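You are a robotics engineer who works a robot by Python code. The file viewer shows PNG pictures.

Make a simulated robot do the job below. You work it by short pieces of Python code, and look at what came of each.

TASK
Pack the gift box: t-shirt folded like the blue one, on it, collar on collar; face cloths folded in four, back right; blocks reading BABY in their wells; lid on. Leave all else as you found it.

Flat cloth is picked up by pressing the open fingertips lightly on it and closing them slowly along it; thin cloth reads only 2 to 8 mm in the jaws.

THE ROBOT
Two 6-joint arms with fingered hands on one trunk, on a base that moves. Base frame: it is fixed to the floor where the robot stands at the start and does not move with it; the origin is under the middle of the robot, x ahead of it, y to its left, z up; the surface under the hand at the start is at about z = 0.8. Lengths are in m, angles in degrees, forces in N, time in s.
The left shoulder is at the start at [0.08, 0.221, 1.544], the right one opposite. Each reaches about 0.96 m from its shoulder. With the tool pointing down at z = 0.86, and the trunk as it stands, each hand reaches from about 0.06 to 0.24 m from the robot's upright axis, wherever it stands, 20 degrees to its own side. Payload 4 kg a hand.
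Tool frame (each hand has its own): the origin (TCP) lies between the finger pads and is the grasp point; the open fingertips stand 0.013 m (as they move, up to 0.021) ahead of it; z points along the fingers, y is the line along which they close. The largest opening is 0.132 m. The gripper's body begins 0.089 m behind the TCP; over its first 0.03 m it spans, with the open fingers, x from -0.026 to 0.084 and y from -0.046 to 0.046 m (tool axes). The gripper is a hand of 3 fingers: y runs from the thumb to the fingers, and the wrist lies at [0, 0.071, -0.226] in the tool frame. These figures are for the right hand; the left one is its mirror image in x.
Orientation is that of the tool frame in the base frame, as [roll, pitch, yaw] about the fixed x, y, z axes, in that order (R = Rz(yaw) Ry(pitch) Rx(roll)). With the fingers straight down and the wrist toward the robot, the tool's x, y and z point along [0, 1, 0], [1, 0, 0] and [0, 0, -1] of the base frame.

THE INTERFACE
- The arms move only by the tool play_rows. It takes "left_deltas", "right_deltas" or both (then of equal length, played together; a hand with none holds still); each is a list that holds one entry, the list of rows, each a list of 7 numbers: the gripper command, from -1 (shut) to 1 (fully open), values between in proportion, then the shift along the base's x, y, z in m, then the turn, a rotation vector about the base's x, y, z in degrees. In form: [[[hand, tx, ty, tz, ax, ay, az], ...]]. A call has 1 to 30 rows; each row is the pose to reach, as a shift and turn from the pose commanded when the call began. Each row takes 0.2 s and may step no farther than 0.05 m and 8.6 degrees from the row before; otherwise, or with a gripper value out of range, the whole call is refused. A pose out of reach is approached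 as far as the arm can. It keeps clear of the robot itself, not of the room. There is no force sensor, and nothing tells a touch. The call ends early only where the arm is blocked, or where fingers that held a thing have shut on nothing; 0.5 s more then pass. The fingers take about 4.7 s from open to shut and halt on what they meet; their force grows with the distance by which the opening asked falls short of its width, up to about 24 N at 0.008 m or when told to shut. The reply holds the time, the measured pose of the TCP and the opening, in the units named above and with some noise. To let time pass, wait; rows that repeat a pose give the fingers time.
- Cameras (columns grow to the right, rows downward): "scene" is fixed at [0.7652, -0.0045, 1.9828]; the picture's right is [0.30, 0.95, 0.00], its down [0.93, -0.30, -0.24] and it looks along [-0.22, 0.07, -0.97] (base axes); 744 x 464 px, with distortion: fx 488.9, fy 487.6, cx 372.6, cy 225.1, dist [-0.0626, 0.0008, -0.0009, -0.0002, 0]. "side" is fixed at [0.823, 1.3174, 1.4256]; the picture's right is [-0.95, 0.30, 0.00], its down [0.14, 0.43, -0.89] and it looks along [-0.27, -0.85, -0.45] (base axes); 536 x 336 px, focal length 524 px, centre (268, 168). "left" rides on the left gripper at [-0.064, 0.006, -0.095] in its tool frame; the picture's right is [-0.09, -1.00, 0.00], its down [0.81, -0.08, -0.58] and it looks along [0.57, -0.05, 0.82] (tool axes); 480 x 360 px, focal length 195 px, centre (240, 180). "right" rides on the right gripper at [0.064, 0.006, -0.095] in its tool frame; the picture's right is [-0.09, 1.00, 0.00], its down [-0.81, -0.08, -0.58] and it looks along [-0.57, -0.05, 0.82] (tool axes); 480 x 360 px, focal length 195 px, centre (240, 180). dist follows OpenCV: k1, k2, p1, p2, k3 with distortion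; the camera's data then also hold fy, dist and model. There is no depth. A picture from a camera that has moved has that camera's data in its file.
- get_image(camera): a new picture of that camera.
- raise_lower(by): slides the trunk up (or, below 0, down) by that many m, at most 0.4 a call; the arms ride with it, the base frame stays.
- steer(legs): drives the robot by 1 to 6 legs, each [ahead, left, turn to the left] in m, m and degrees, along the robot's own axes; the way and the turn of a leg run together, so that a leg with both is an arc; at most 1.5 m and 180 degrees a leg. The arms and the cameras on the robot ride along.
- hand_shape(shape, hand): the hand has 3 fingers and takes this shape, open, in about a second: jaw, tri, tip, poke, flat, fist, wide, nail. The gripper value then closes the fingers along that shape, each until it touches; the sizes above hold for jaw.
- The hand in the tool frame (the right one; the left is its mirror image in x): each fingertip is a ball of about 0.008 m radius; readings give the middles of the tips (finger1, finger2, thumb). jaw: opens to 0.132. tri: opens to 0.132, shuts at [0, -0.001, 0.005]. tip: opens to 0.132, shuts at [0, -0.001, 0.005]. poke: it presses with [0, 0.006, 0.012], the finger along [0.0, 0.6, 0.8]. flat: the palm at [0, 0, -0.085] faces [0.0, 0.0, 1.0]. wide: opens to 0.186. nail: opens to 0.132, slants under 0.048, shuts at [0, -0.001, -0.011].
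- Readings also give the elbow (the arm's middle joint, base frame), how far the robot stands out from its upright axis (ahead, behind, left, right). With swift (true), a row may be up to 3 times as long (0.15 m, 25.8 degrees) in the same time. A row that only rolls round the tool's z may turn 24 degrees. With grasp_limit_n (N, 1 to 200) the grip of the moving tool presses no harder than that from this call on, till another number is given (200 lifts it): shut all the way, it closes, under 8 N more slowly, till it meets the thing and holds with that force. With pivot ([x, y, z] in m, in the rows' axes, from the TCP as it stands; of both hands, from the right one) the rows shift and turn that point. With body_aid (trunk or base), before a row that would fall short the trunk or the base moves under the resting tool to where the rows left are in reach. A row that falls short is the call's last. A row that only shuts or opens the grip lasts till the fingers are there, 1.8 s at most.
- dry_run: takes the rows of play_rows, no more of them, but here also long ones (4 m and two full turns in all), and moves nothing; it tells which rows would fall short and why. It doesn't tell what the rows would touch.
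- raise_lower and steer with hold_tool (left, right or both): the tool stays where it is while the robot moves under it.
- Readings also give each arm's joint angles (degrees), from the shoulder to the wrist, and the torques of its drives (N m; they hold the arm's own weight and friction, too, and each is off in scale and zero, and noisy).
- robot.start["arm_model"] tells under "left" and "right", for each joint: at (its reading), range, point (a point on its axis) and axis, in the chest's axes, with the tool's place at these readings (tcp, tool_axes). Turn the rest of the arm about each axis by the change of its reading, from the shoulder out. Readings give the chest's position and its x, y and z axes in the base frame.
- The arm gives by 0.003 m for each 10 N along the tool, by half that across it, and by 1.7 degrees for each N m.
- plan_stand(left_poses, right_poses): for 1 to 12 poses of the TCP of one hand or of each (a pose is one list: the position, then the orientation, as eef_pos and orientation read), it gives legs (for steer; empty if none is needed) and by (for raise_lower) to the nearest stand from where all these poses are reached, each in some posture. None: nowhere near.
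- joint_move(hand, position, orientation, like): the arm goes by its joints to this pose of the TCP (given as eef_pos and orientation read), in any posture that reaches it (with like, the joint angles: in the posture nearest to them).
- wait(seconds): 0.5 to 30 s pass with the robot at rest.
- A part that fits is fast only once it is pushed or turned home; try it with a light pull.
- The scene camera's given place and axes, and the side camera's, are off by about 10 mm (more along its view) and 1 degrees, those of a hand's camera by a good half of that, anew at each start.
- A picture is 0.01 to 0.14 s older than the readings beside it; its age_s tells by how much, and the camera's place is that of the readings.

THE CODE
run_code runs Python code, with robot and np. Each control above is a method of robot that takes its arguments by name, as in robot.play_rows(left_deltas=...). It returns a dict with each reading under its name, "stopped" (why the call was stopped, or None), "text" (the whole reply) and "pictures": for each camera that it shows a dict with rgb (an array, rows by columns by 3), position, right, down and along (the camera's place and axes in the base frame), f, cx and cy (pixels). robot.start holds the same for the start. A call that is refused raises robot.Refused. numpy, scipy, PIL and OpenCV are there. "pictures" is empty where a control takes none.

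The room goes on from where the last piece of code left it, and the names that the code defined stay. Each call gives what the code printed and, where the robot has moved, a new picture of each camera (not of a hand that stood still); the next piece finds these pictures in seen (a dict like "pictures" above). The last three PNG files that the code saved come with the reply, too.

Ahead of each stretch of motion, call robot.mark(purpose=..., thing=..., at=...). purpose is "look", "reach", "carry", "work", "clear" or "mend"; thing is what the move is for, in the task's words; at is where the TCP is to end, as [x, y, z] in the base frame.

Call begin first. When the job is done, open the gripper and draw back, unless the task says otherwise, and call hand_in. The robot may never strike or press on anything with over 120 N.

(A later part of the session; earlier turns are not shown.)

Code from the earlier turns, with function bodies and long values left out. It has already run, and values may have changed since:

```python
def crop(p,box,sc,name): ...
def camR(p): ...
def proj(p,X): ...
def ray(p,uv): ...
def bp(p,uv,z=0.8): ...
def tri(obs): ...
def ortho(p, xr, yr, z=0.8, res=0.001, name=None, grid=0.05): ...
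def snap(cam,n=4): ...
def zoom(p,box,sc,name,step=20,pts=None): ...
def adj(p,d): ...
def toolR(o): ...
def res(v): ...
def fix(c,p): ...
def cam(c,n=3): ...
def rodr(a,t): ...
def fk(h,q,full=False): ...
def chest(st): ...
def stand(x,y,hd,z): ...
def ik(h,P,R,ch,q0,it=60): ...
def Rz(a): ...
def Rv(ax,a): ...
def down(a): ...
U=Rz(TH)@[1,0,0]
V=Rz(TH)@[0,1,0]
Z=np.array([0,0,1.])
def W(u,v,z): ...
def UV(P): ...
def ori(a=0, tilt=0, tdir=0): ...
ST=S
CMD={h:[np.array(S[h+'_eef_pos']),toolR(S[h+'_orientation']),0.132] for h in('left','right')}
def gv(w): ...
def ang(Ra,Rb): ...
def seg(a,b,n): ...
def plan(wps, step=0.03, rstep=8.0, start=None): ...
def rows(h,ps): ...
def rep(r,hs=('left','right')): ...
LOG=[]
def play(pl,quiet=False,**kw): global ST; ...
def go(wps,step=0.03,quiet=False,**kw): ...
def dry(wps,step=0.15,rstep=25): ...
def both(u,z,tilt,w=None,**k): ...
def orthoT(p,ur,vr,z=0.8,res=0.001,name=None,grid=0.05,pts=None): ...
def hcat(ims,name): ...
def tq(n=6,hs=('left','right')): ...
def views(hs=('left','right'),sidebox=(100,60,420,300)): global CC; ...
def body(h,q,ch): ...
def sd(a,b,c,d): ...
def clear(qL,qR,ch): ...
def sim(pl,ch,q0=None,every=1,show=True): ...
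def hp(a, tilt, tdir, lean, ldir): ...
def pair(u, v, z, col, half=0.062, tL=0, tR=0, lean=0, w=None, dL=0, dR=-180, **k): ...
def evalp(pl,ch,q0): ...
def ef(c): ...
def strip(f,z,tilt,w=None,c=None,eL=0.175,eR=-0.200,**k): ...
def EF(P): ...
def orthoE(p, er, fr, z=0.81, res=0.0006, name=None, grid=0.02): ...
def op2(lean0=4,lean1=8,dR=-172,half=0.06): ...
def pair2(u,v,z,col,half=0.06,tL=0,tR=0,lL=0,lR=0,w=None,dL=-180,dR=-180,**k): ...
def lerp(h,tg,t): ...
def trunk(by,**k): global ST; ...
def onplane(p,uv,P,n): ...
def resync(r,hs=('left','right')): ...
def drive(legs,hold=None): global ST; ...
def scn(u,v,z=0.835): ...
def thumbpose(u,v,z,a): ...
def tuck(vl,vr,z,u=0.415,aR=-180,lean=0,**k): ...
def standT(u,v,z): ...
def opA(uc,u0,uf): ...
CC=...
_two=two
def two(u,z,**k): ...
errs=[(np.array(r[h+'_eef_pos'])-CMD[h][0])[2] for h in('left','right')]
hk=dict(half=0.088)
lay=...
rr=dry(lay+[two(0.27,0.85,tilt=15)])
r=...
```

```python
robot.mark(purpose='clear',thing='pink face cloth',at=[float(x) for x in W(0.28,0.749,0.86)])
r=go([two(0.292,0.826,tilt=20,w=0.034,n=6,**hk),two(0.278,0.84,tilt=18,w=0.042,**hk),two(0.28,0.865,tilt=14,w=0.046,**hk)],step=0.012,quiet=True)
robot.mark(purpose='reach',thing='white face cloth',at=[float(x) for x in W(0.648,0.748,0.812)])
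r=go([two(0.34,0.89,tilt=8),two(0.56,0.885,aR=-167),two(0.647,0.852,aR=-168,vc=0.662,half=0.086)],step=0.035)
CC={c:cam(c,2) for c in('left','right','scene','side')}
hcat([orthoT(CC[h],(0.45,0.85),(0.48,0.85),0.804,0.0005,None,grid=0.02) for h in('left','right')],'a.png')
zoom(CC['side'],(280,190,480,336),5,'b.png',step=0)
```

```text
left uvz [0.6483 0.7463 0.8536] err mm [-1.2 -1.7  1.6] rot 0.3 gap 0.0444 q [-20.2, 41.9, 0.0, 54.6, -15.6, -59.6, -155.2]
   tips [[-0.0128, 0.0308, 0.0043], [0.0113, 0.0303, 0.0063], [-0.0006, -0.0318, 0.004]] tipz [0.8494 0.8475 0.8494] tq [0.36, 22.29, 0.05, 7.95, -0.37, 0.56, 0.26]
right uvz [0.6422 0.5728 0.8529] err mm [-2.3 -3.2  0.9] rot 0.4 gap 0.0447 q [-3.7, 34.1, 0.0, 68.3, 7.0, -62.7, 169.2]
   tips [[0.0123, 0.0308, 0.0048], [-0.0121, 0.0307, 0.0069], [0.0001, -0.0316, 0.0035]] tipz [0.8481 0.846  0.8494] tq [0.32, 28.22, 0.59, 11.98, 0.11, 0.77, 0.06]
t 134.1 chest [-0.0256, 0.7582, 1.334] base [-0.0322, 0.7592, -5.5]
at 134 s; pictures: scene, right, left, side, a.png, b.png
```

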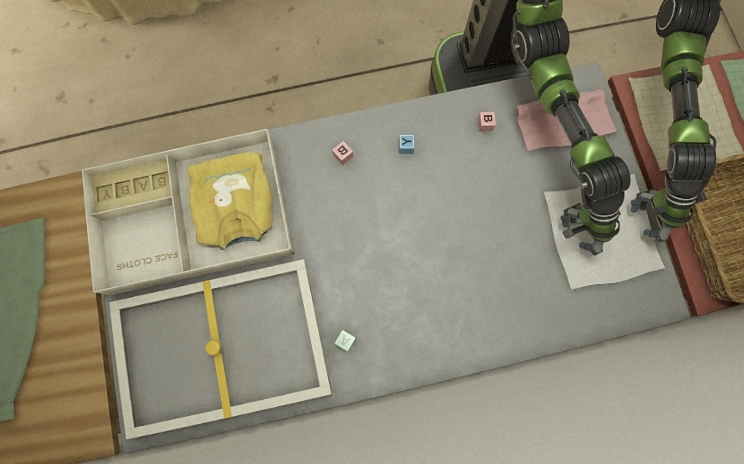

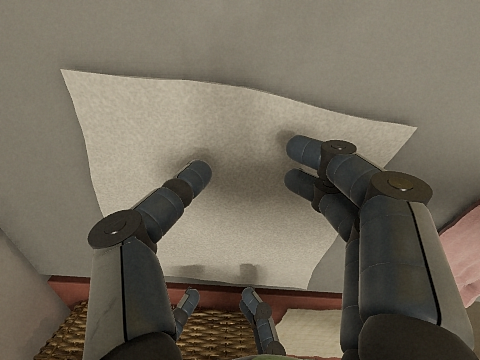

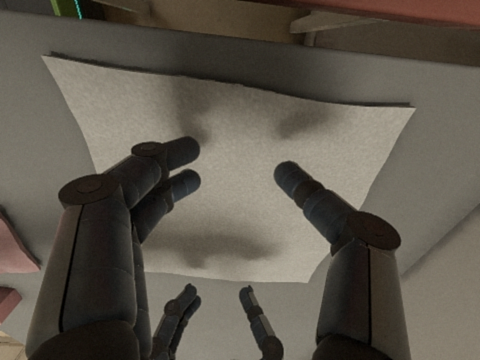

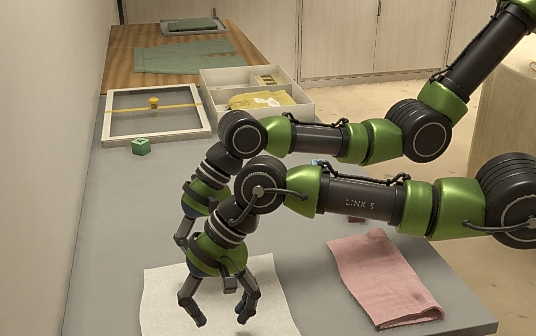

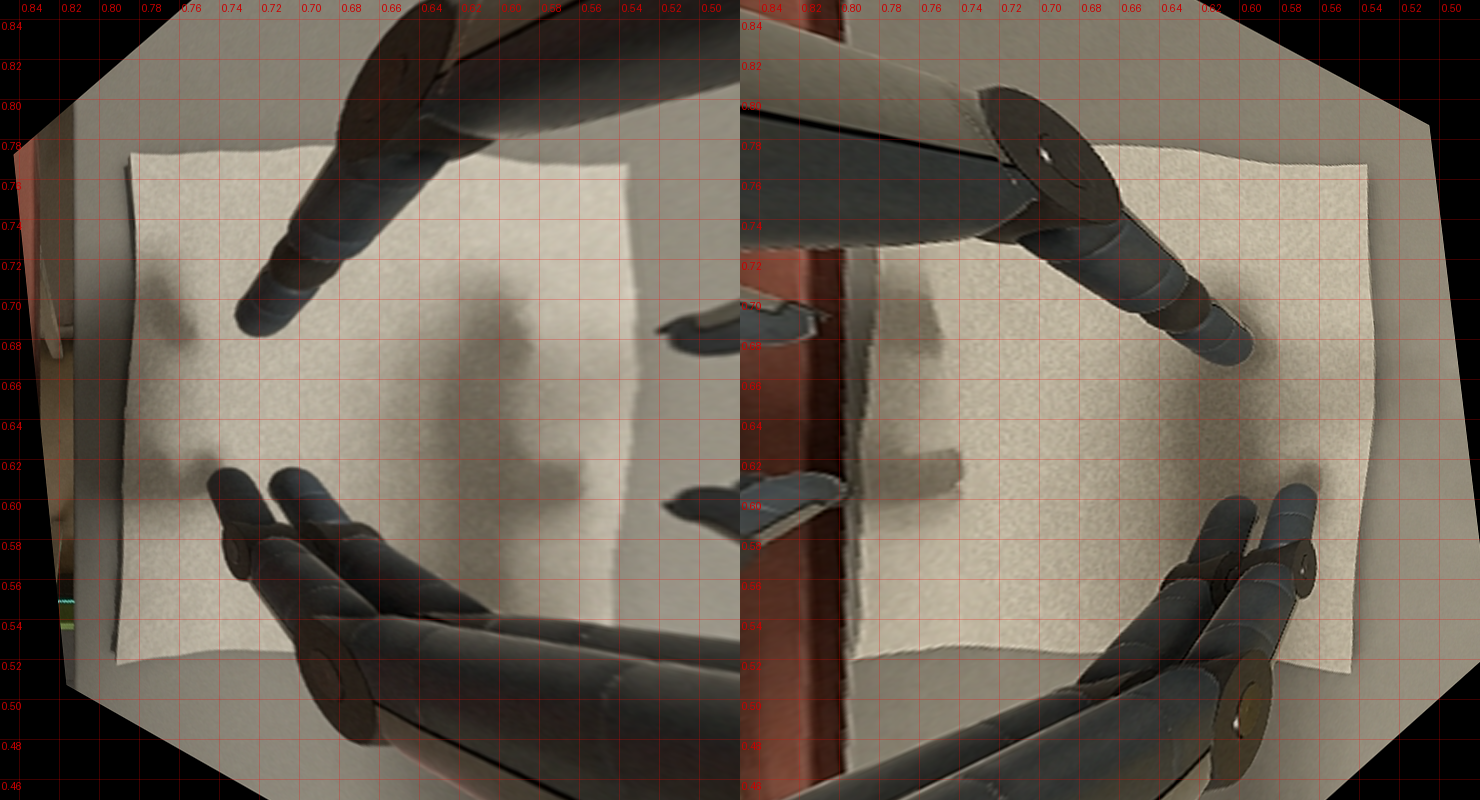

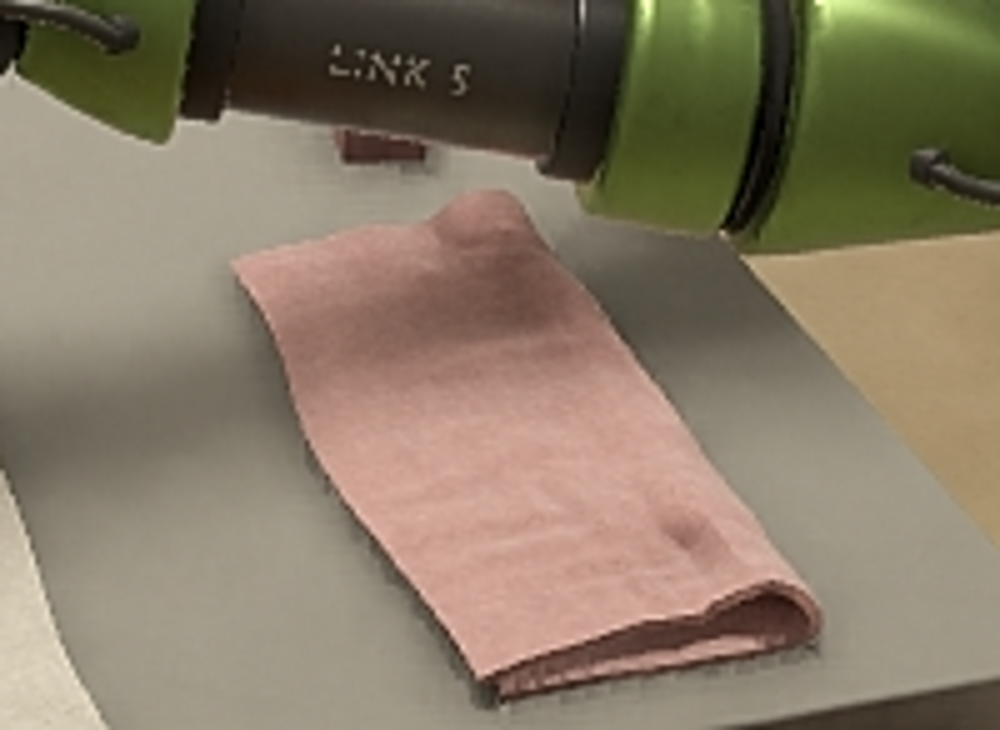

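```python
wk=dict(aR=-168,vc=0.662,half=0.086)
r=go([two(0.6475,0.824,**wk),two(0.6475,0.8115,n=3,**wk)],step=0.02)
errs=[(np.array(r[h+'_eef_pos'])-CMD[h][0])[2] for h in('left','right')]
if not r['stopped'] and min(errs)>0.0028:
    robot.mark(purpose='work',thing='white face cloth (fold in half)',at=[float(x) for x in W(0.53,0.745,0.825)])
    r=go([two(0.6475,0.8115,w=0.0,n=12,**wk)])
    wk['half']=0.087;wk['vc']=0.66
    if min(r['left_finger_gap'],r['right_finger_gap'])>0.006:
        r=go([two(0.649,0.845,**wk),two(0.657,0.90,**wk),two(0.672,0.935,**wk)],step=0.016)
views(sidebox=(120,100,400,336))
```

```text
left uvz [0.6494 0.7461 0.8167] err mm [-0.6 -1.9  5.2] rot 0.1 gap 0.0458 q [-20.2, 43.0, 0.0, 46.3, -17.0, -52.5, -152.8]
   tips [[-0.0128, 0.0308, 0.0043], [0.0121, 0.0312, 0.0048], [-0.0006, -0.0318, 0.004]] tipz [0.8124 0.812  0.8126] tq [-0.07, 20.1, 0.26, 5.82, -0.02, 0.46, 0.45]
right uvz [0.6439 0.5731 0.8172] err mm [-1.1 -2.9  5.7] rot 0.5 gap 0.0458 q [-3.7, 34.3, 0.0, 61.7, 7.4, -56.4, 168.3]
   tips [[0.0123, 0.0308, 0.0048], [-0.0123, 0.031, 0.0056], [0.0001, -0.0316, 0.0035]] tipz [0.8124 0.8115 0.8138] tq [-0.15, 20.53, 0.55, 7.13, 0.07, 0.34, 0.2]
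t 135.7 chest [-0.0277, 0.7589, 1.3342] base [-0.0322, 0.7592, -5.5]
left uvz [0.649  0.7457 0.8147] err mm [-1.  -2.3  3.2] rot 0.2 gap 0.0125 q [-20.2, 42.8, 0.0, 46.4, -17.0, -52.4, -152.7]
   tips [[-0.0123, 0.0102, 0.0026], [0.012, 0.0099, 0.003], [-0.0004, -0.0072, 0.0008]] tipz [0.8121 0.8118 0.8139] tq [1.59, 20.53, 0.09, 6.86, -0.39, 0.12, 0.12]
right uvz [0.6442 0.5732 0.8151] err mm [-0.8 -2.8  3.6] rot 0.3 gap 0.0136 q [-3.7, 34.2, 0.0, 61.6, 7.4, -56.2, 168.3]
   tips [[0.0121, 0.0099, 0.002], [-0.0116, 0.0104, 0.0028], [0.0001, -0.0092, 0.0013]] tipz [0.8131 0.8123 0.8138] tq [0.68, 23.66, 1.14, 9.25, -0.04, 0.54, 0.06]
t 138.9 chest [-0.0267, 0.7585, 1.334] base [-0.0322, 0.7592, -5.5]
left uvz [0.6736 0.7451 0.9361] err mm [-0.9 -1.9  1.1] rot 0.2 gap 0.0125 q [-19.5, 48.4, 0.0, 56.5, -14.1, -67.4, -158.3]
   tips [[-0.0116, 0.0088, 0.0033], [0.012, 0.0099, 0.003], [-0.0004, -0.0072, 0.0008]] tipz [0.9328 0.9332 0.9353] tq [2.52, 24.13, -0.45, 7.61, -0.65, 0.27, 0.02]
right uvz [0.6682 0.5702 0.9355] err mm [-1.3 -2.8  0.5] rot 0.4 gap 0.0119 q [-3.3, 41.2, 0.0, 69.7, 6.8, -71.2, 169.9]
   tips [[0.0121, 0.0099, 0.002], [-0.0121, 0.0094, 0.0042], [0.0009, -0.0079, 0.0011]] tipz [0.9335 0.9313 0.9344] tq [1.66, 31.74, 0.63, 11.33, -0.18, 0.61, -0.17]
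t 141.5 chest [-0.0249, 0.7582, 1.334] base [-0.0322, 0.7592, -5.5]
at 143 s; pictures: scene, right, left, side, a.png, b.png
```

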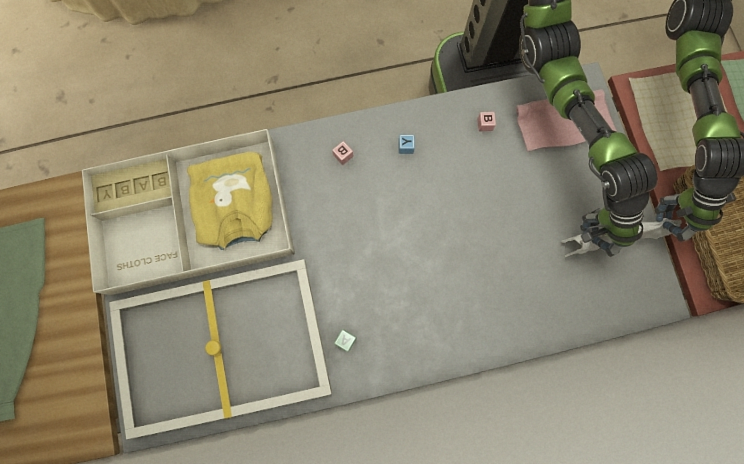

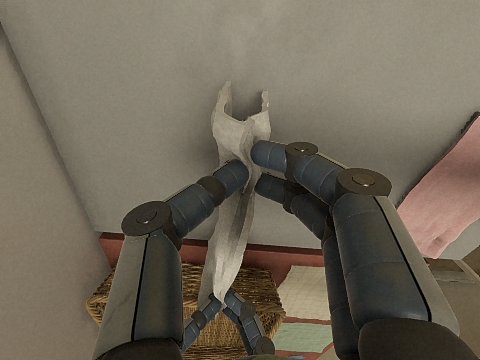

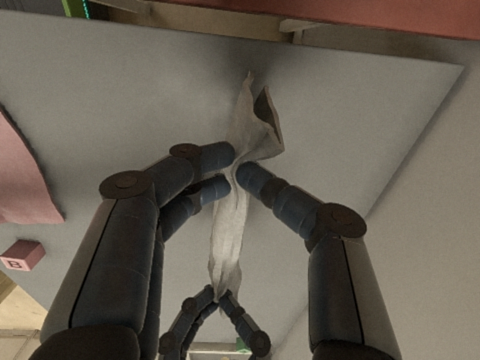

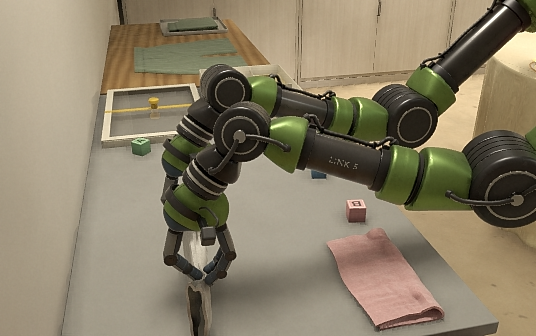

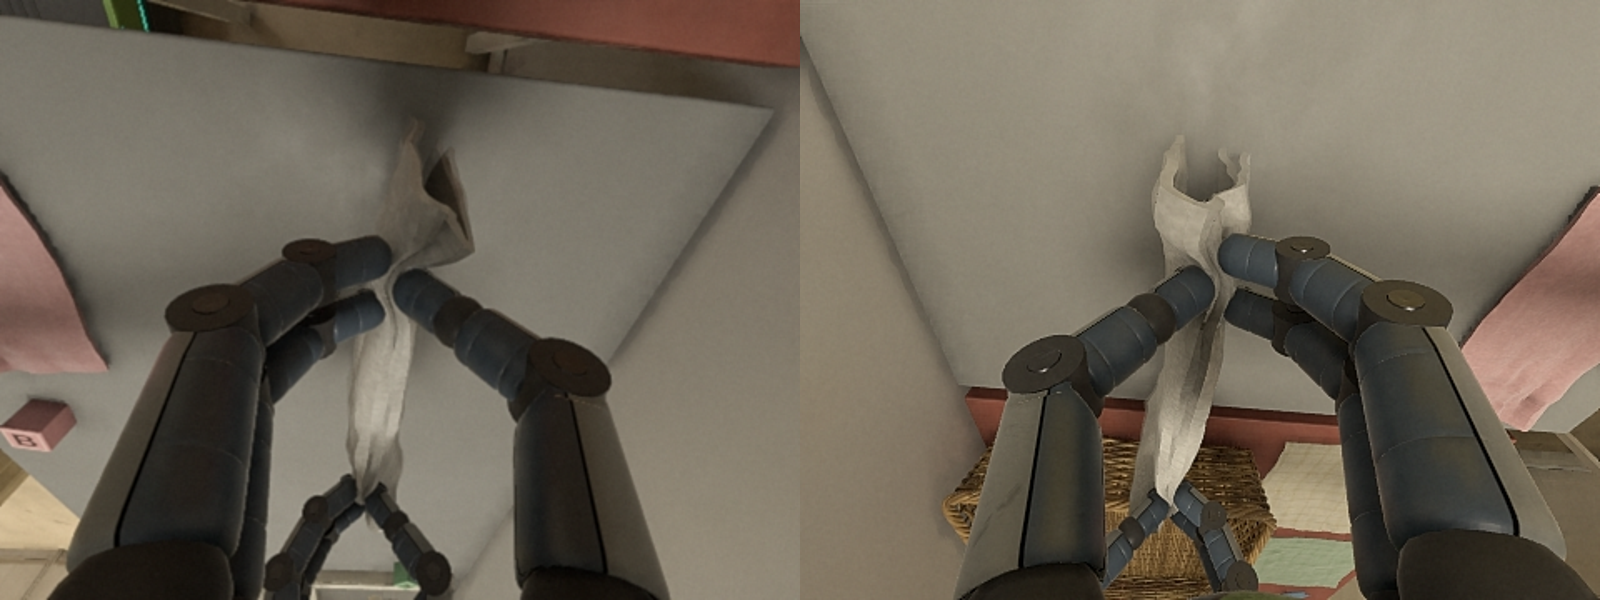

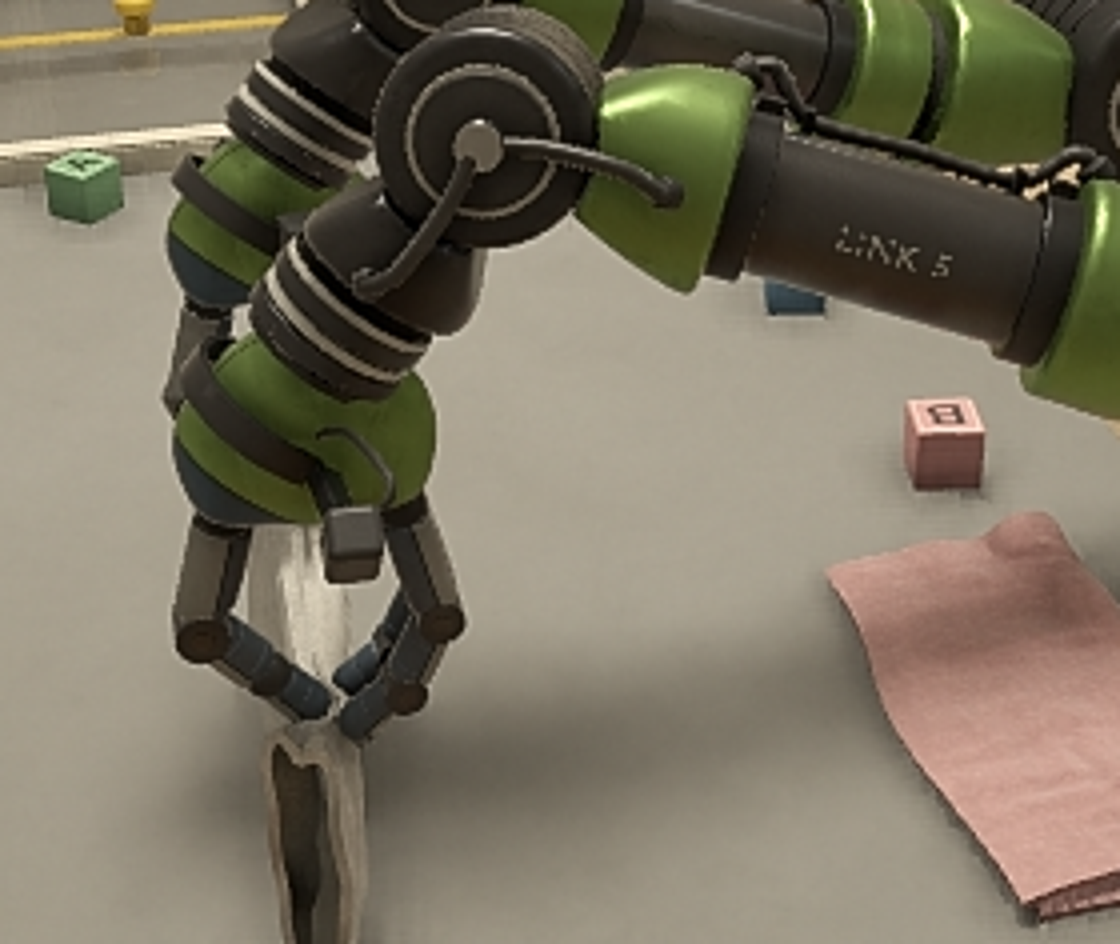

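```python
o=0.237
lay=[two(0.432+o,0.918,**wk),two(0.40+o,0.897,tilt=5,**wk),two(0.35+o,0.86,tilt=12,**wk),two(0.315+o,0.835,tilt=18,**wk),two(0.295+o,0.824,tilt=20,**wk)]
r=go(lay,step=0.014)
if not r['stopped']:
    robot.mark(purpose='clear',thing='white face cloth',at=[float(x) for x in W(0.517,0.747,0.885)])
    r=go([two(0.292+o,0.826,tilt=20,w=0.034,n=6,**wk),two(0.278+o,0.84,tilt=18,w=0.042,**wk),two(0.28+o,0.885,tilt=10,w=0.05,**wk)],step=0.012,quiet=True)
CC={c:cam(c,2) for c in('left','right','scene','side')}
hcat([orthoT(CC[h],(0.22,0.70),(0.49,0.83),0.809,0.0006,None,grid=0.02) for h in('left','right','scene')],'a.png')
zoom(CC['side'],(180,190,480,336),4.5,'b.png',step=0)
```

```text
left uvz [0.5335 0.7451 0.8255] err mm [-1.  -1.9  1.5] rot 0.4 gap 0.0116 q [-28.9, 11.7, 0.0, 91.4, -33.2, -52.0, -141.6]
   tips [[-0.0116, 0.0088, 0.0033], [0.012, 0.01, 0.0033], [-0.0004, -0.0072, 0.0008]] tipz [0.8194 0.8191 0.8272] tq [2.32, 14.16, -0.5, 8.23, -0.95, 0.25, 0.07]
right uvz [0.5276 0.5703 0.8246] err mm [-1.9 -2.7  0.6] rot 0.2 gap 0.011 q [-4.6, 3.1, 0.0, 102.1, 6.5, -45.8, 167.7]
   tips [[0.0122, 0.0084, 0.0033], [-0.0117, 0.0092, 0.0028], [0.0004, -0.0095, 0.0012]] tipz [0.8196 0.818  0.8267] tq [0.89, 14.12, 0.5, 12.5, -0.2, 1.05, -0.09]
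t 148.2 chest [-0.027, 0.7585, 1.334] base [-0.0322, 0.7592, -5.5]
at 152 s; pictures: scene, right, left, side, a.png, b.png
```

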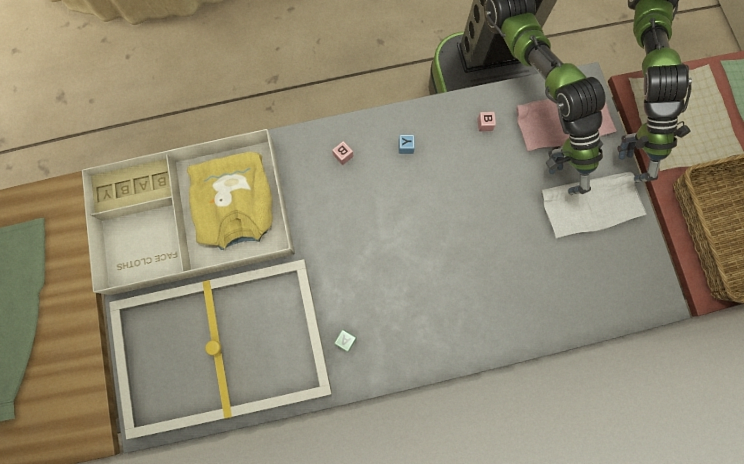

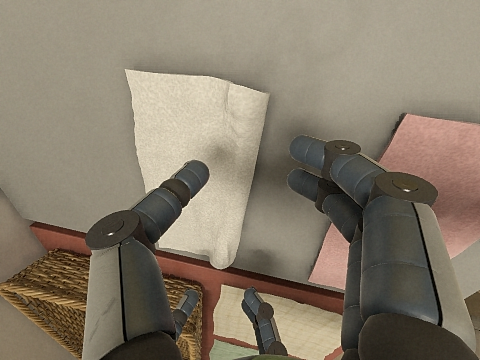

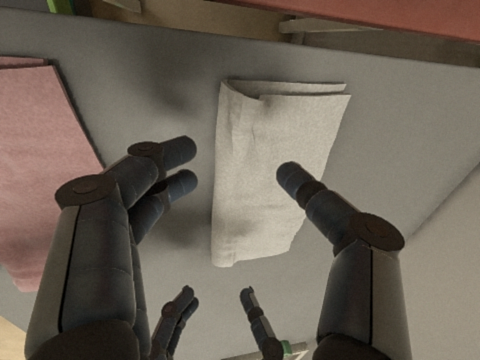

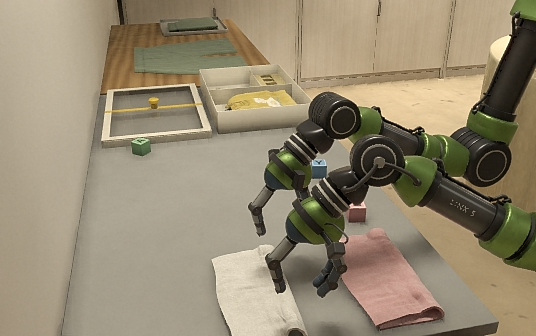

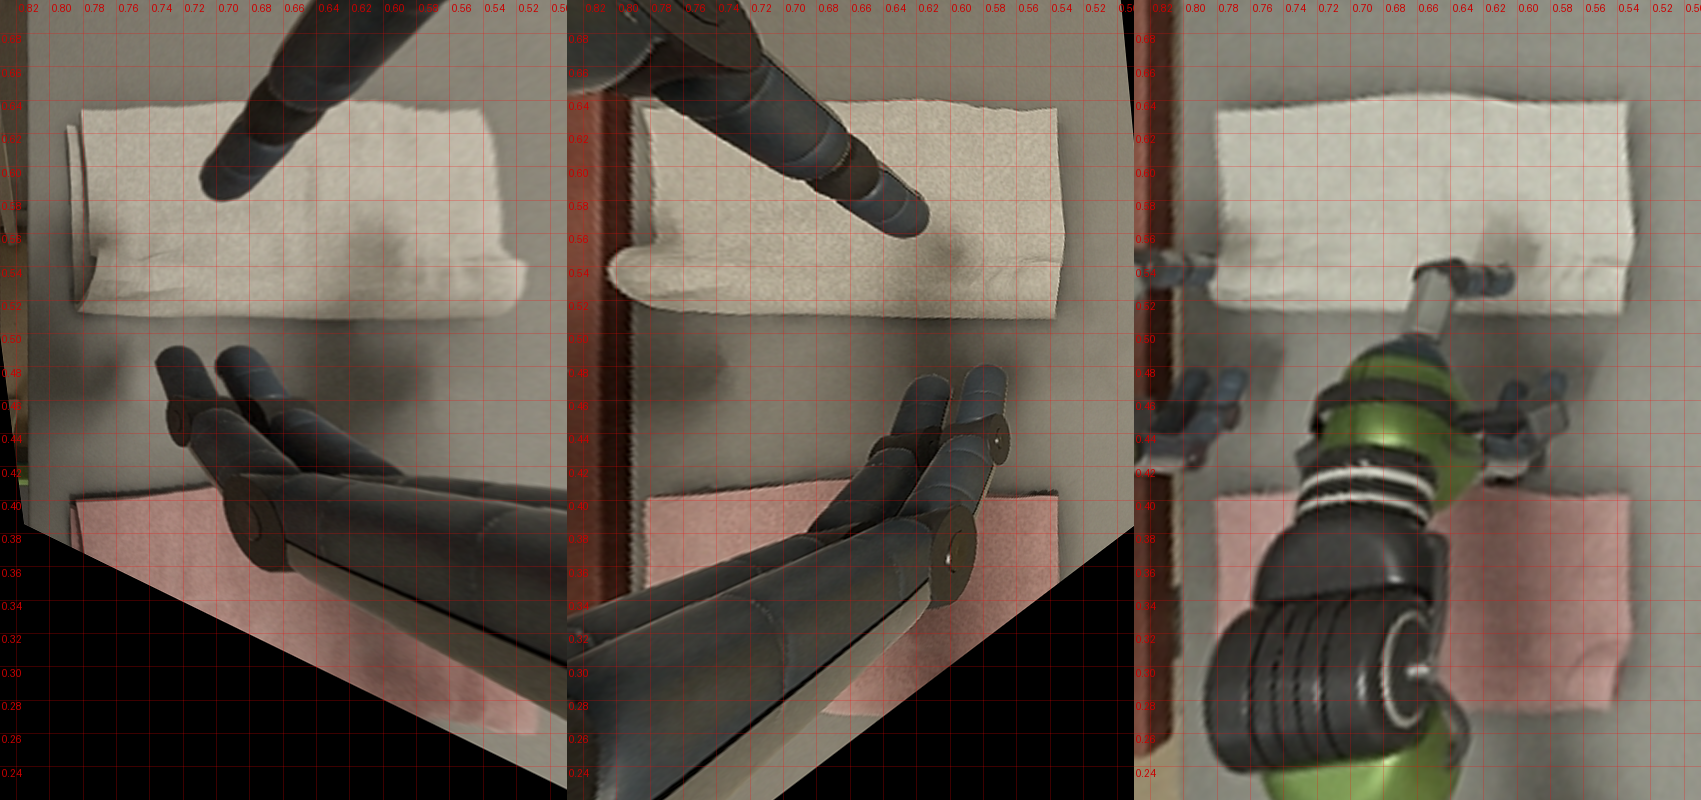

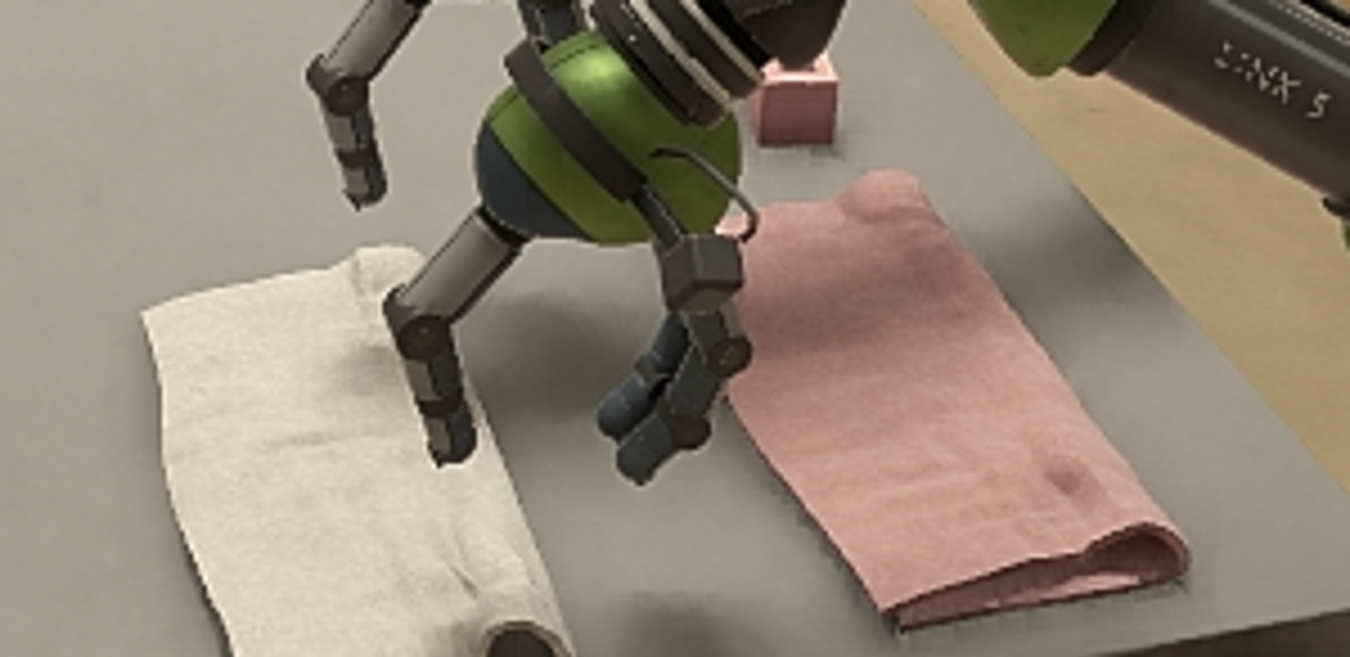

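```python
print(ST['clock'],[(h,UV(CMD[h][0])) for h in CMD])
def jpath(h,q0,q1,n,ch,w0,w1,P1,R1):
    out=[]
    T0,R0_=fk(h,q0);T1,R1_=fk(h,q1);c,Rc=ch
    e0=CMD[h][0]-(c+Rc@T0);e1=P1-(c+Rc@T1)
    for t in np.arange(1,n+1)/n:
        T,R=fk(h,q0+(q1-q0)*t);out.append([c+Rc@T+e0*(1-t)+e1*t,Rc@R,w0+(w1-w0)*t])
    out[-1][1]=R1;return out
c_,Rc_=chest(ST);DZ=0.05;ch=(c_+Z*DZ,Rc_)
PW=W(0.573,0.661,0.86);PP=W(0.340,0.662,0.86)
qL0=np.array(ST['left_joint angles']);qR0=np.array(ST['right_joint angles'])
for z in(0.87,0.815,0.85):
    qL,e=ik('left',W(0.573,0.661,z),ori(90),ch,[-20,35,0,60,30,-70,110]);qR,e2=ik('right',W(0.34,0.662,z),ori(-90),ch,[10,0,0,110,35,-100,110])
    print(z,qL.round(),e,qR.round(),e2,clear(qL,qR,ch))
qL,e=ik('left',W(0.573,0.661,0.87),ori(90),ch,qL);qR,e2=ik('right',W(0.34,0.662,0.87),ori(-90),ch,qR)
for t in np.linspace(0,1,12):
    a=qL0+(qL-qL0)*t;b=qR0+(qR-qR0)*min(1,t*2)
    T,R=fk('left',a);T=ch[0]+ch[1]@T;R=ch[1]@R
    print(round(t,2),UV(T).round(3),UV(T+R@[-0.08,0,-0.1]).round(3),clear(a,b,ch),UV(ch[0]+ch[1]@fk('right',b)[0]).round(3))
```

```text
152.1 [('left', array([0.5195, 0.747 , 0.885 ])), ('right', array([0.5145, 0.573 , 0.885 ]))]
0.87 [-21.  44.   0.  45.  38. -75. 107.] 1.0259995048516122e-05 [ -11.   -2.    0.  113.   40. -100.  111.] 1.3377561162665109e-05 (np.float64(0.102), 1, 4)
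0.815 [-21.  49.   0.  26.  41. -64.  97.] 0.00010479540762546682 [-11.  -3.   0. 105.  39. -93. 105.] 1.5622023784024935e-05 (np.float64(0.107), 4, 6)
0.85 [-21.  45.   0.  40.  39. -72. 104.] 2.875510670330386e-05 [-11.  -2.   0. 110.  40. -98. 109.] 1.3279664493421397e-05 (np.float64(0.105), 1, 3)
0.0 [0.514 0.745 0.939] [0.496 0.825 1.037] (np.float64(0.053), 3, 3) [0.508 0.57  0.938]
0.09 [0.52  0.69  0.931] [0.486 0.794 0.998] (np.float64(0.044), 3, 3) [0.474 0.587 0.918]
0.18 [0.534 0.642 0.938] [0.477 0.751 0.974] (np.float64(-0.004), 7, 5) [0.442 0.603 0.902]
0.27 [0.558 0.609 0.952] [0.473 0.704 0.967] (np.float64(0.028), 6, 5) [0.411 0.619 0.889]
0.36 [0.589 0.592 0.966] [0.48  0.659 0.974] (np.float64(0.028), 6, 6) [0.382 0.635 0.88 ]
0.45 [0.622 0.592 0.973] [0.499 0.623 0.99 ] (np.float64(0.053), 6, 6) [0.354 0.653 0.872]
0.55 [0.651 0.606 0.967] [0.53  0.6   1.009] (np.float64(0.082), 1, 5) [0.34  0.662 0.87 ]
0.64 [0.668 0.626 0.95 ] [0.568 0.593 1.022] (np.float64(0.084), 1, 4) [0.34  0.662 0.87 ]
0.73 [0.668 0.648 0.924] [0.606 0.6   1.025] (np.float64(0.087), 1, 4) [0.34  0.662 0.87 ]
0.82 [0.65  0.663 0.896] [0.637 0.617 1.015] (np.float64(0.091), 1, 4) [0.34  0.662 0.87 ]
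0.91 [0.616 0.669 0.876] [0.654 0.639 0.995] (np.float64(0.096), 1, 4) [0.34  0.662 0.87 ]
1.0 [0.573 0.661 0.87 ] [0.653 0.661 0.97 ] (np.float64(0.102), 1, 4) [0.34  0.662 0.87 ]
at 152 s; pictures: none, as the robot has not moved
```

```python
robot.mark(purpose='reach',thing='both face cloths (middle, for the second fold)',at=[float(x) for x in W(0.573,0.661,0.815)])
trunk(DZ)
ch=chest(ST);N=36
pl={'left':jpath('left',np.array(ST['left_joint angles']),qL,N,ch,0.05,0.055,W(0.573,0.661,0.868),ori(90))}
for i in range(N):
    t=(i+1)/N; pl['left'][i][0]=pl['left'][i][0]+V*0.055*np.sin(np.pi*min(1,t/0.6))+U*0.02*np.sin(np.pi*min(1,t/0.6))
pr=plan([dict(right=(W(0.34,0.662,0.868),ori(-90),0.055),n=13)])['right'];pl['right']=pr+[pr[-1]]*(N-len(pr))
print(max(ang(a[1],b[1]) for a,b in zip([CMD['left']]+pl['left'],pl['left'])))
sim(pl,ch,every=4);
print(max(UV(p+R@[-0.085,0,-0.1])[1] for p,R,w in pl['left']))
```

```text
left uvz [0.518  0.745  0.9361] err mm [-1.5 -2.   1.1] rot 0.2 gap 0.049 q [-27.9, 16.9, 0.0, 98.2, -23.3, -70.5, -152.0]
   tips [[-0.0123, 0.0311, 0.0063], [0.0117, 0.0334, 0.0052], [-0.0005, -0.0343, 0.0044]] tipz [0.9245 0.9253 0.9377] tq [0.58, 15.25, -0.3, 7.66, -0.38, 0.47, 0.04]
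right uvz [0.5123 0.5697 0.9346] err mm [-2.2 -3.3 -0.4] rot 0.2 gap 0.049 q [-4.3, 9.2, 0.0, 108.7, 5.8, -68.4, 170.5]
   tips [[0.012, 0.0331, 0.0047], [-0.0116, 0.0327, 0.0042], [-0.0004, -0.0344, 0.0039]] tipz [0.9248 0.9245 0.9365] tq [0.37, 17.01, 0.81, 11.82, 0.07, 0.8, 0.09]
t 153.2 chest [-0.027, 0.7584, 1.384] base [-0.0322, 0.7592, -5.5]
8.361308031233616
0  l [-26, 18, 96, -21, -70, -146] e0.000 dq6 r [-5, 9, 109, 10, -69, 165] e0.000 dq5 (np.float64(0.061), 3, 3)
4  l [-22, 20, 91, -11, -70, -121] e0.000 dq6 r [-4, 4, 112, 25, -77, 143] e0.000 dq5 (np.float64(0.034), 7, 7)
8  l [-20, 23, 85, -4, -71, -94] e0.000 dq7 r [-6, 1, 113, 35, -88, 125] e0.000 dq4 (np.float64(0.078), 7, 6)
12  l [-19, 26, 79, 2, -72, -65] e0.000 dq7 r [-11, -2, 112, 40, -100, 111] e0.000 dq3 (np.float64(0.078), 6, 6)
16  l [-21, 29, 73, 8, -73, -34] e0.000 dq8 r [-11, -2, 112, 40, -100, 111] e0.000 dq0 (np.float64(0.085), 6, 6)
20  l [-23, 33, 66, 13, -73, -2] e0.000 dq8 r [-11, -2, 112, 40, -100, 111] e0.000 dq0 (np.float64(0.086), 1, 5)
24  l [-23, 36, 60, 19, -73, 28] e0.000 dq7 r [-11, -2, 112, 40, -100, 111] e0.000 dq0 (np.float64(0.087), 1, 4)
28  l [-23, 39, 55, 26, -74, 56] e0.000 dq7 r [-11, -2, 112, 40, -100, 111] e0.000 dq0 (np.float64(0.091), 1, 4)
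32  l [-22, 42, 49, 33, -74, 85] e0.000 dq7 r [-11, -2, 112, 40, -100, 111] e0.000 dq0 (np.float64(0.097), 1, 4)
35  l [-21, 44, 44, 38, -74, 107] e0.000 dq7 r [-11, -2, 112, 40, -100, 111] e0.000 dq0 (np.float64(0.103), 1, 4)
worst 0.0 clear (np.float64(0.034), 7, 7)
0.831600937074852
at 153 s; pictures: scene, right, left, side
```

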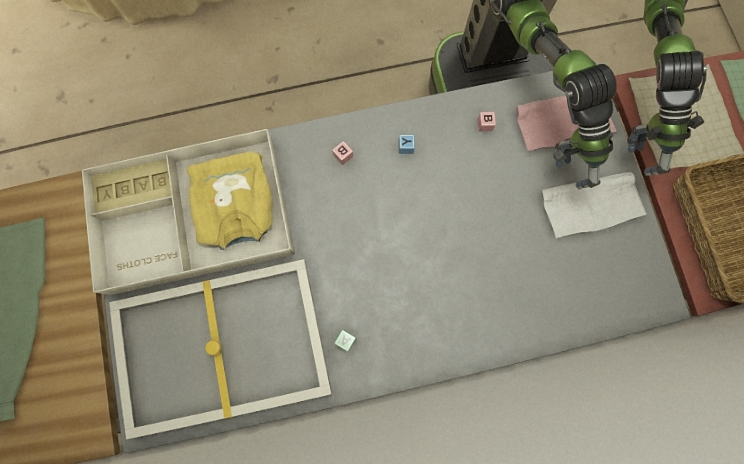

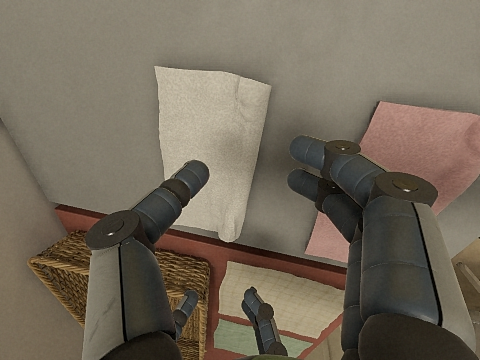

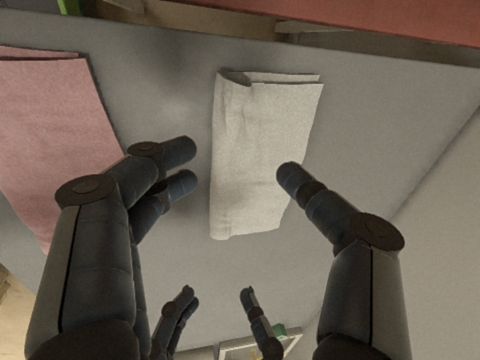

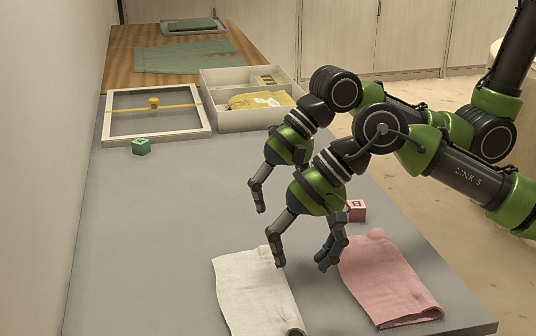

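```python
def play(pl,quiet=False,**kw):
    global ST
    N=len(next(iter(pl.values()))); sz=30 if N<=30 else int(np.ceil(N/np.ceil(N/30)))
    for i in range(0,N,sz):
        r=robot.play_rows(**{h+'_deltas':[rows(h,pl[h][i:i+sz])] for h in pl},**kw); ST=r; LOG.append(r)
        for h in pl: CMD[h]=list(pl[h][i:i+sz][-1])
        if r['stopped']:
            print('STOPPED',r['stopped']); print(r['text']); break
    if not quiet: rep(r,list(pl))
    return r
r=play(pl)
CC={c:cam(c,2) for c in('left','right','scene','side')}
hcat([orthoT(CC['left'],(0.46,0.70),(0.49,0.83),0.809,0.0005,None,grid=0.02),orthoT(CC['right'],(0.22,0.46),(0.49,0.83),0.809,0.0005,None,grid=0.02)],'a.png')
```

```text
left uvz [0.5706 0.6594 0.8701] err mm [-2.4 -1.6  2.1] rot 0.5 gap 0.0542 q [-22.0, 42.7, 0.0, 47.7, 37.3, -75.9, 108.6]
   tips [[-0.0114, 0.0355, 0.0051], [0.0118, 0.0358, 0.0056], [-0.0001, -0.0359, 0.0042]] tipz [0.8652 0.8648 0.8656] tq [0.47, 22.09, 0.26, 7.12, 0.42, 0.12, 0.18]
right uvz [0.3377 0.6589 0.8693] err mm [-2.3 -3.1  1.3] rot 0.2 gap 0.0534 q [-10.3, -2.7, 0.0, 114.0, 40.2, -100.2, 110.3]
   tips [[0.0126, 0.035, 0.0052], [-0.0117, 0.035, 0.004], [0.0002, -0.0368, 0.0046]] tipz [0.8641 0.8652 0.8648] tq [0.48, 10.75, 0.63, 10.75, 0.42, 0.44, 0.08]
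t 162.6 chest [-0.0266, 0.7582, 1.384] base [-0.0322, 0.7592, -5.5]
at 163 s; pictures: scene, right, left, side, a.png
```

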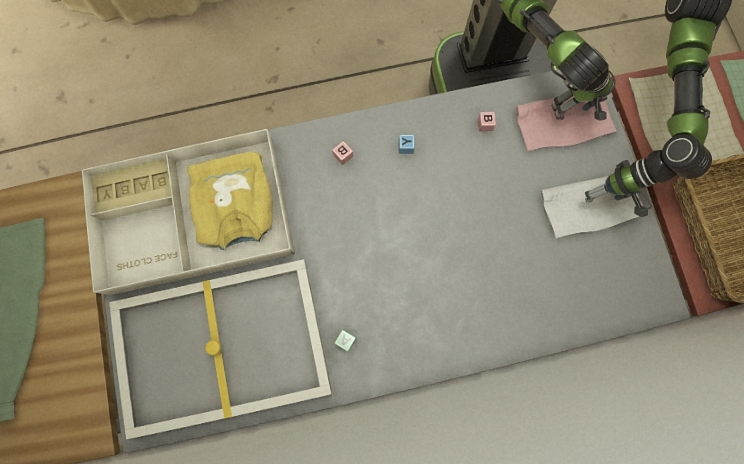

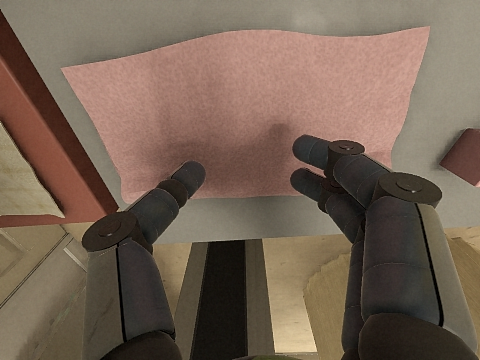

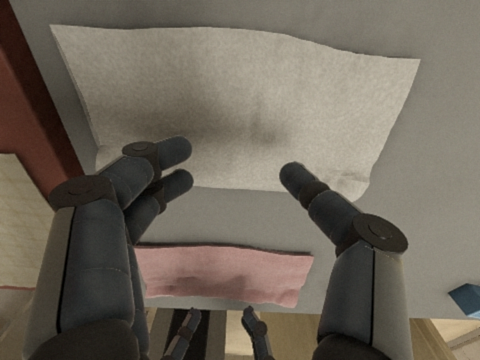

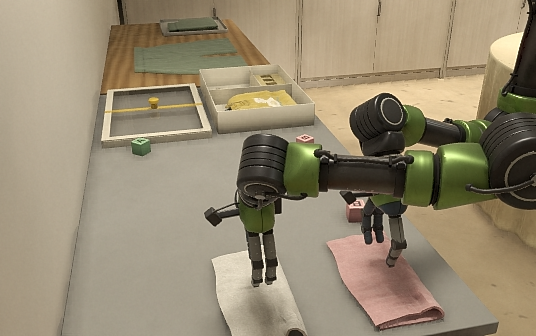

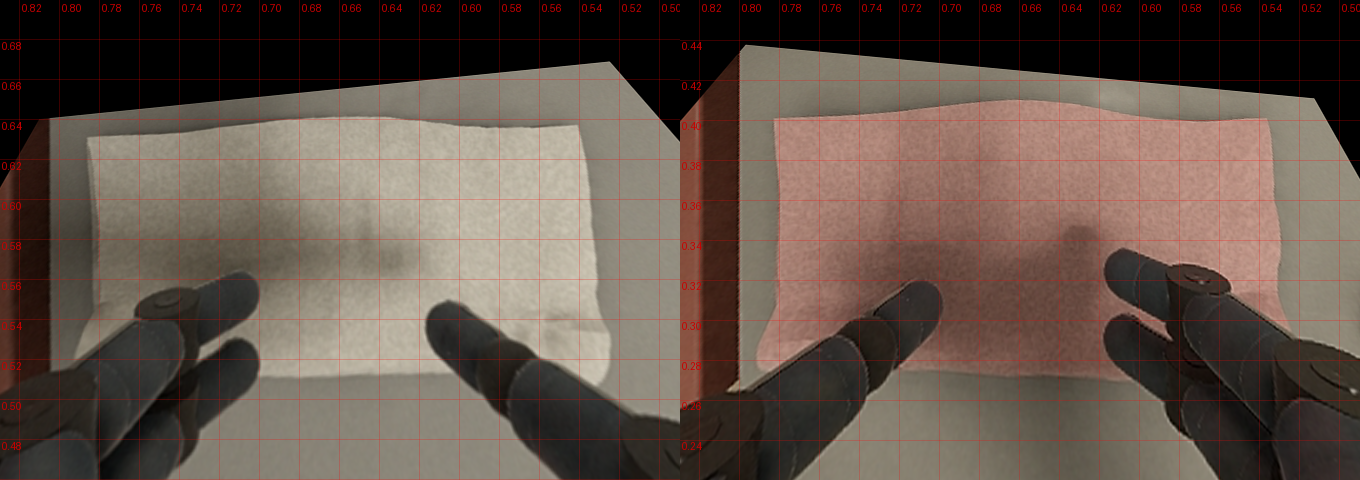

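```python
def B(z,w=None,**k): return dict(left=(W(0.578,0.6615,z),ori(90),w),right=(W(0.343,0.661,z),ori(-90),w),**k)
r=go([B(0.828),B(0.814,n=3)],step=0.02)
errs=[(np.array(r[h+'_eef_pos'])-CMD[h][0])[2] for h in('left','right')]
if not r['stopped'] and min(errs)>0.0025:
    robot.mark(purpose='work',thing='face cloths (fold in four)',at=[float(x) for x in W(0.578,0.6615,1.0)])
    r=go([B(0.814,0.0,n=14)])
views(sidebox=(180,150,480,336))
```

```text
left uvz [0.5764 0.6597 0.8192] err mm [-1.6 -1.8  5.2] rot 0.4 gap 0.0548 q [-21.7, 49.1, 0.0, 26.6, 40.6, -64.6, 98.5]
   tips [[-0.0117, 0.0369, 0.0053], [0.0123, 0.0359, 0.0047], [-0.0001, -0.0359, 0.0042]] tipz [0.8141 0.8148 0.8147] tq [0.31, 20.73, -0.14, 5.26, 0.23, 0.36, 0.08]
right uvz [0.3405 0.6584 0.8194] err mm [-2.5 -2.6  5.4] rot 0.4 gap 0.0542 q [-10.1, -3.7, 0.0, 106.3, 39.5, -93.7, 104.6]
   tips [[0.0126, 0.035, 0.0052], [-0.0117, 0.035, 0.004], [0.0002, -0.0368, 0.0046]] tipz [0.8143 0.8153 0.8148] tq [-0.11, 6.1, 0.67, 7.64, 0.06, 0.24, 0.15]
t 164.4 chest [-0.0283, 0.7587, 1.3842] base [-0.0322, 0.7592, -5.5]
left uvz [0.5763 0.6599 0.8177] err mm [-1.7 -1.6  3.7] rot 0.5 gap 0.0159 q [-21.7, 49.0, 0.0, 26.7, 40.6, -64.6, 98.5]
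   tips [[-0.0119, 0.0122, 0.0033], [0.0115, 0.0115, 0.0028], [-0.0005, -0.0105, 0.0005]] tipz [0.8145 0.815  0.8171] tq [0.27, 21.7, -0.6, 6.22, 0.36, 0.01, 0.24]
right uvz [0.3406 0.6585 0.8178] err mm [-2.4 -2.5  3.8] rot 0.4 gap 0.0168 q [-10.1, -3.7, 0.0, 106.2, 39.5, -93.6, 104.5]
   tips [[0.0114, 0.0108, 0.0029], [-0.0123, 0.0112, 0.0033], [-0.0004, -0.0112, 0.0011]] tipz [0.815  0.8144 0.8167] tq [0.43, 7.74, 0.62, 8.36, 0.22, 0.38, 0.05]
t 169.2 chest [-0.0274, 0.7586, 1.384] base [-0.0322, 0.7593, -5.5]
at 171 s; pictures: scene, right, left, side, a.png, b.png
```

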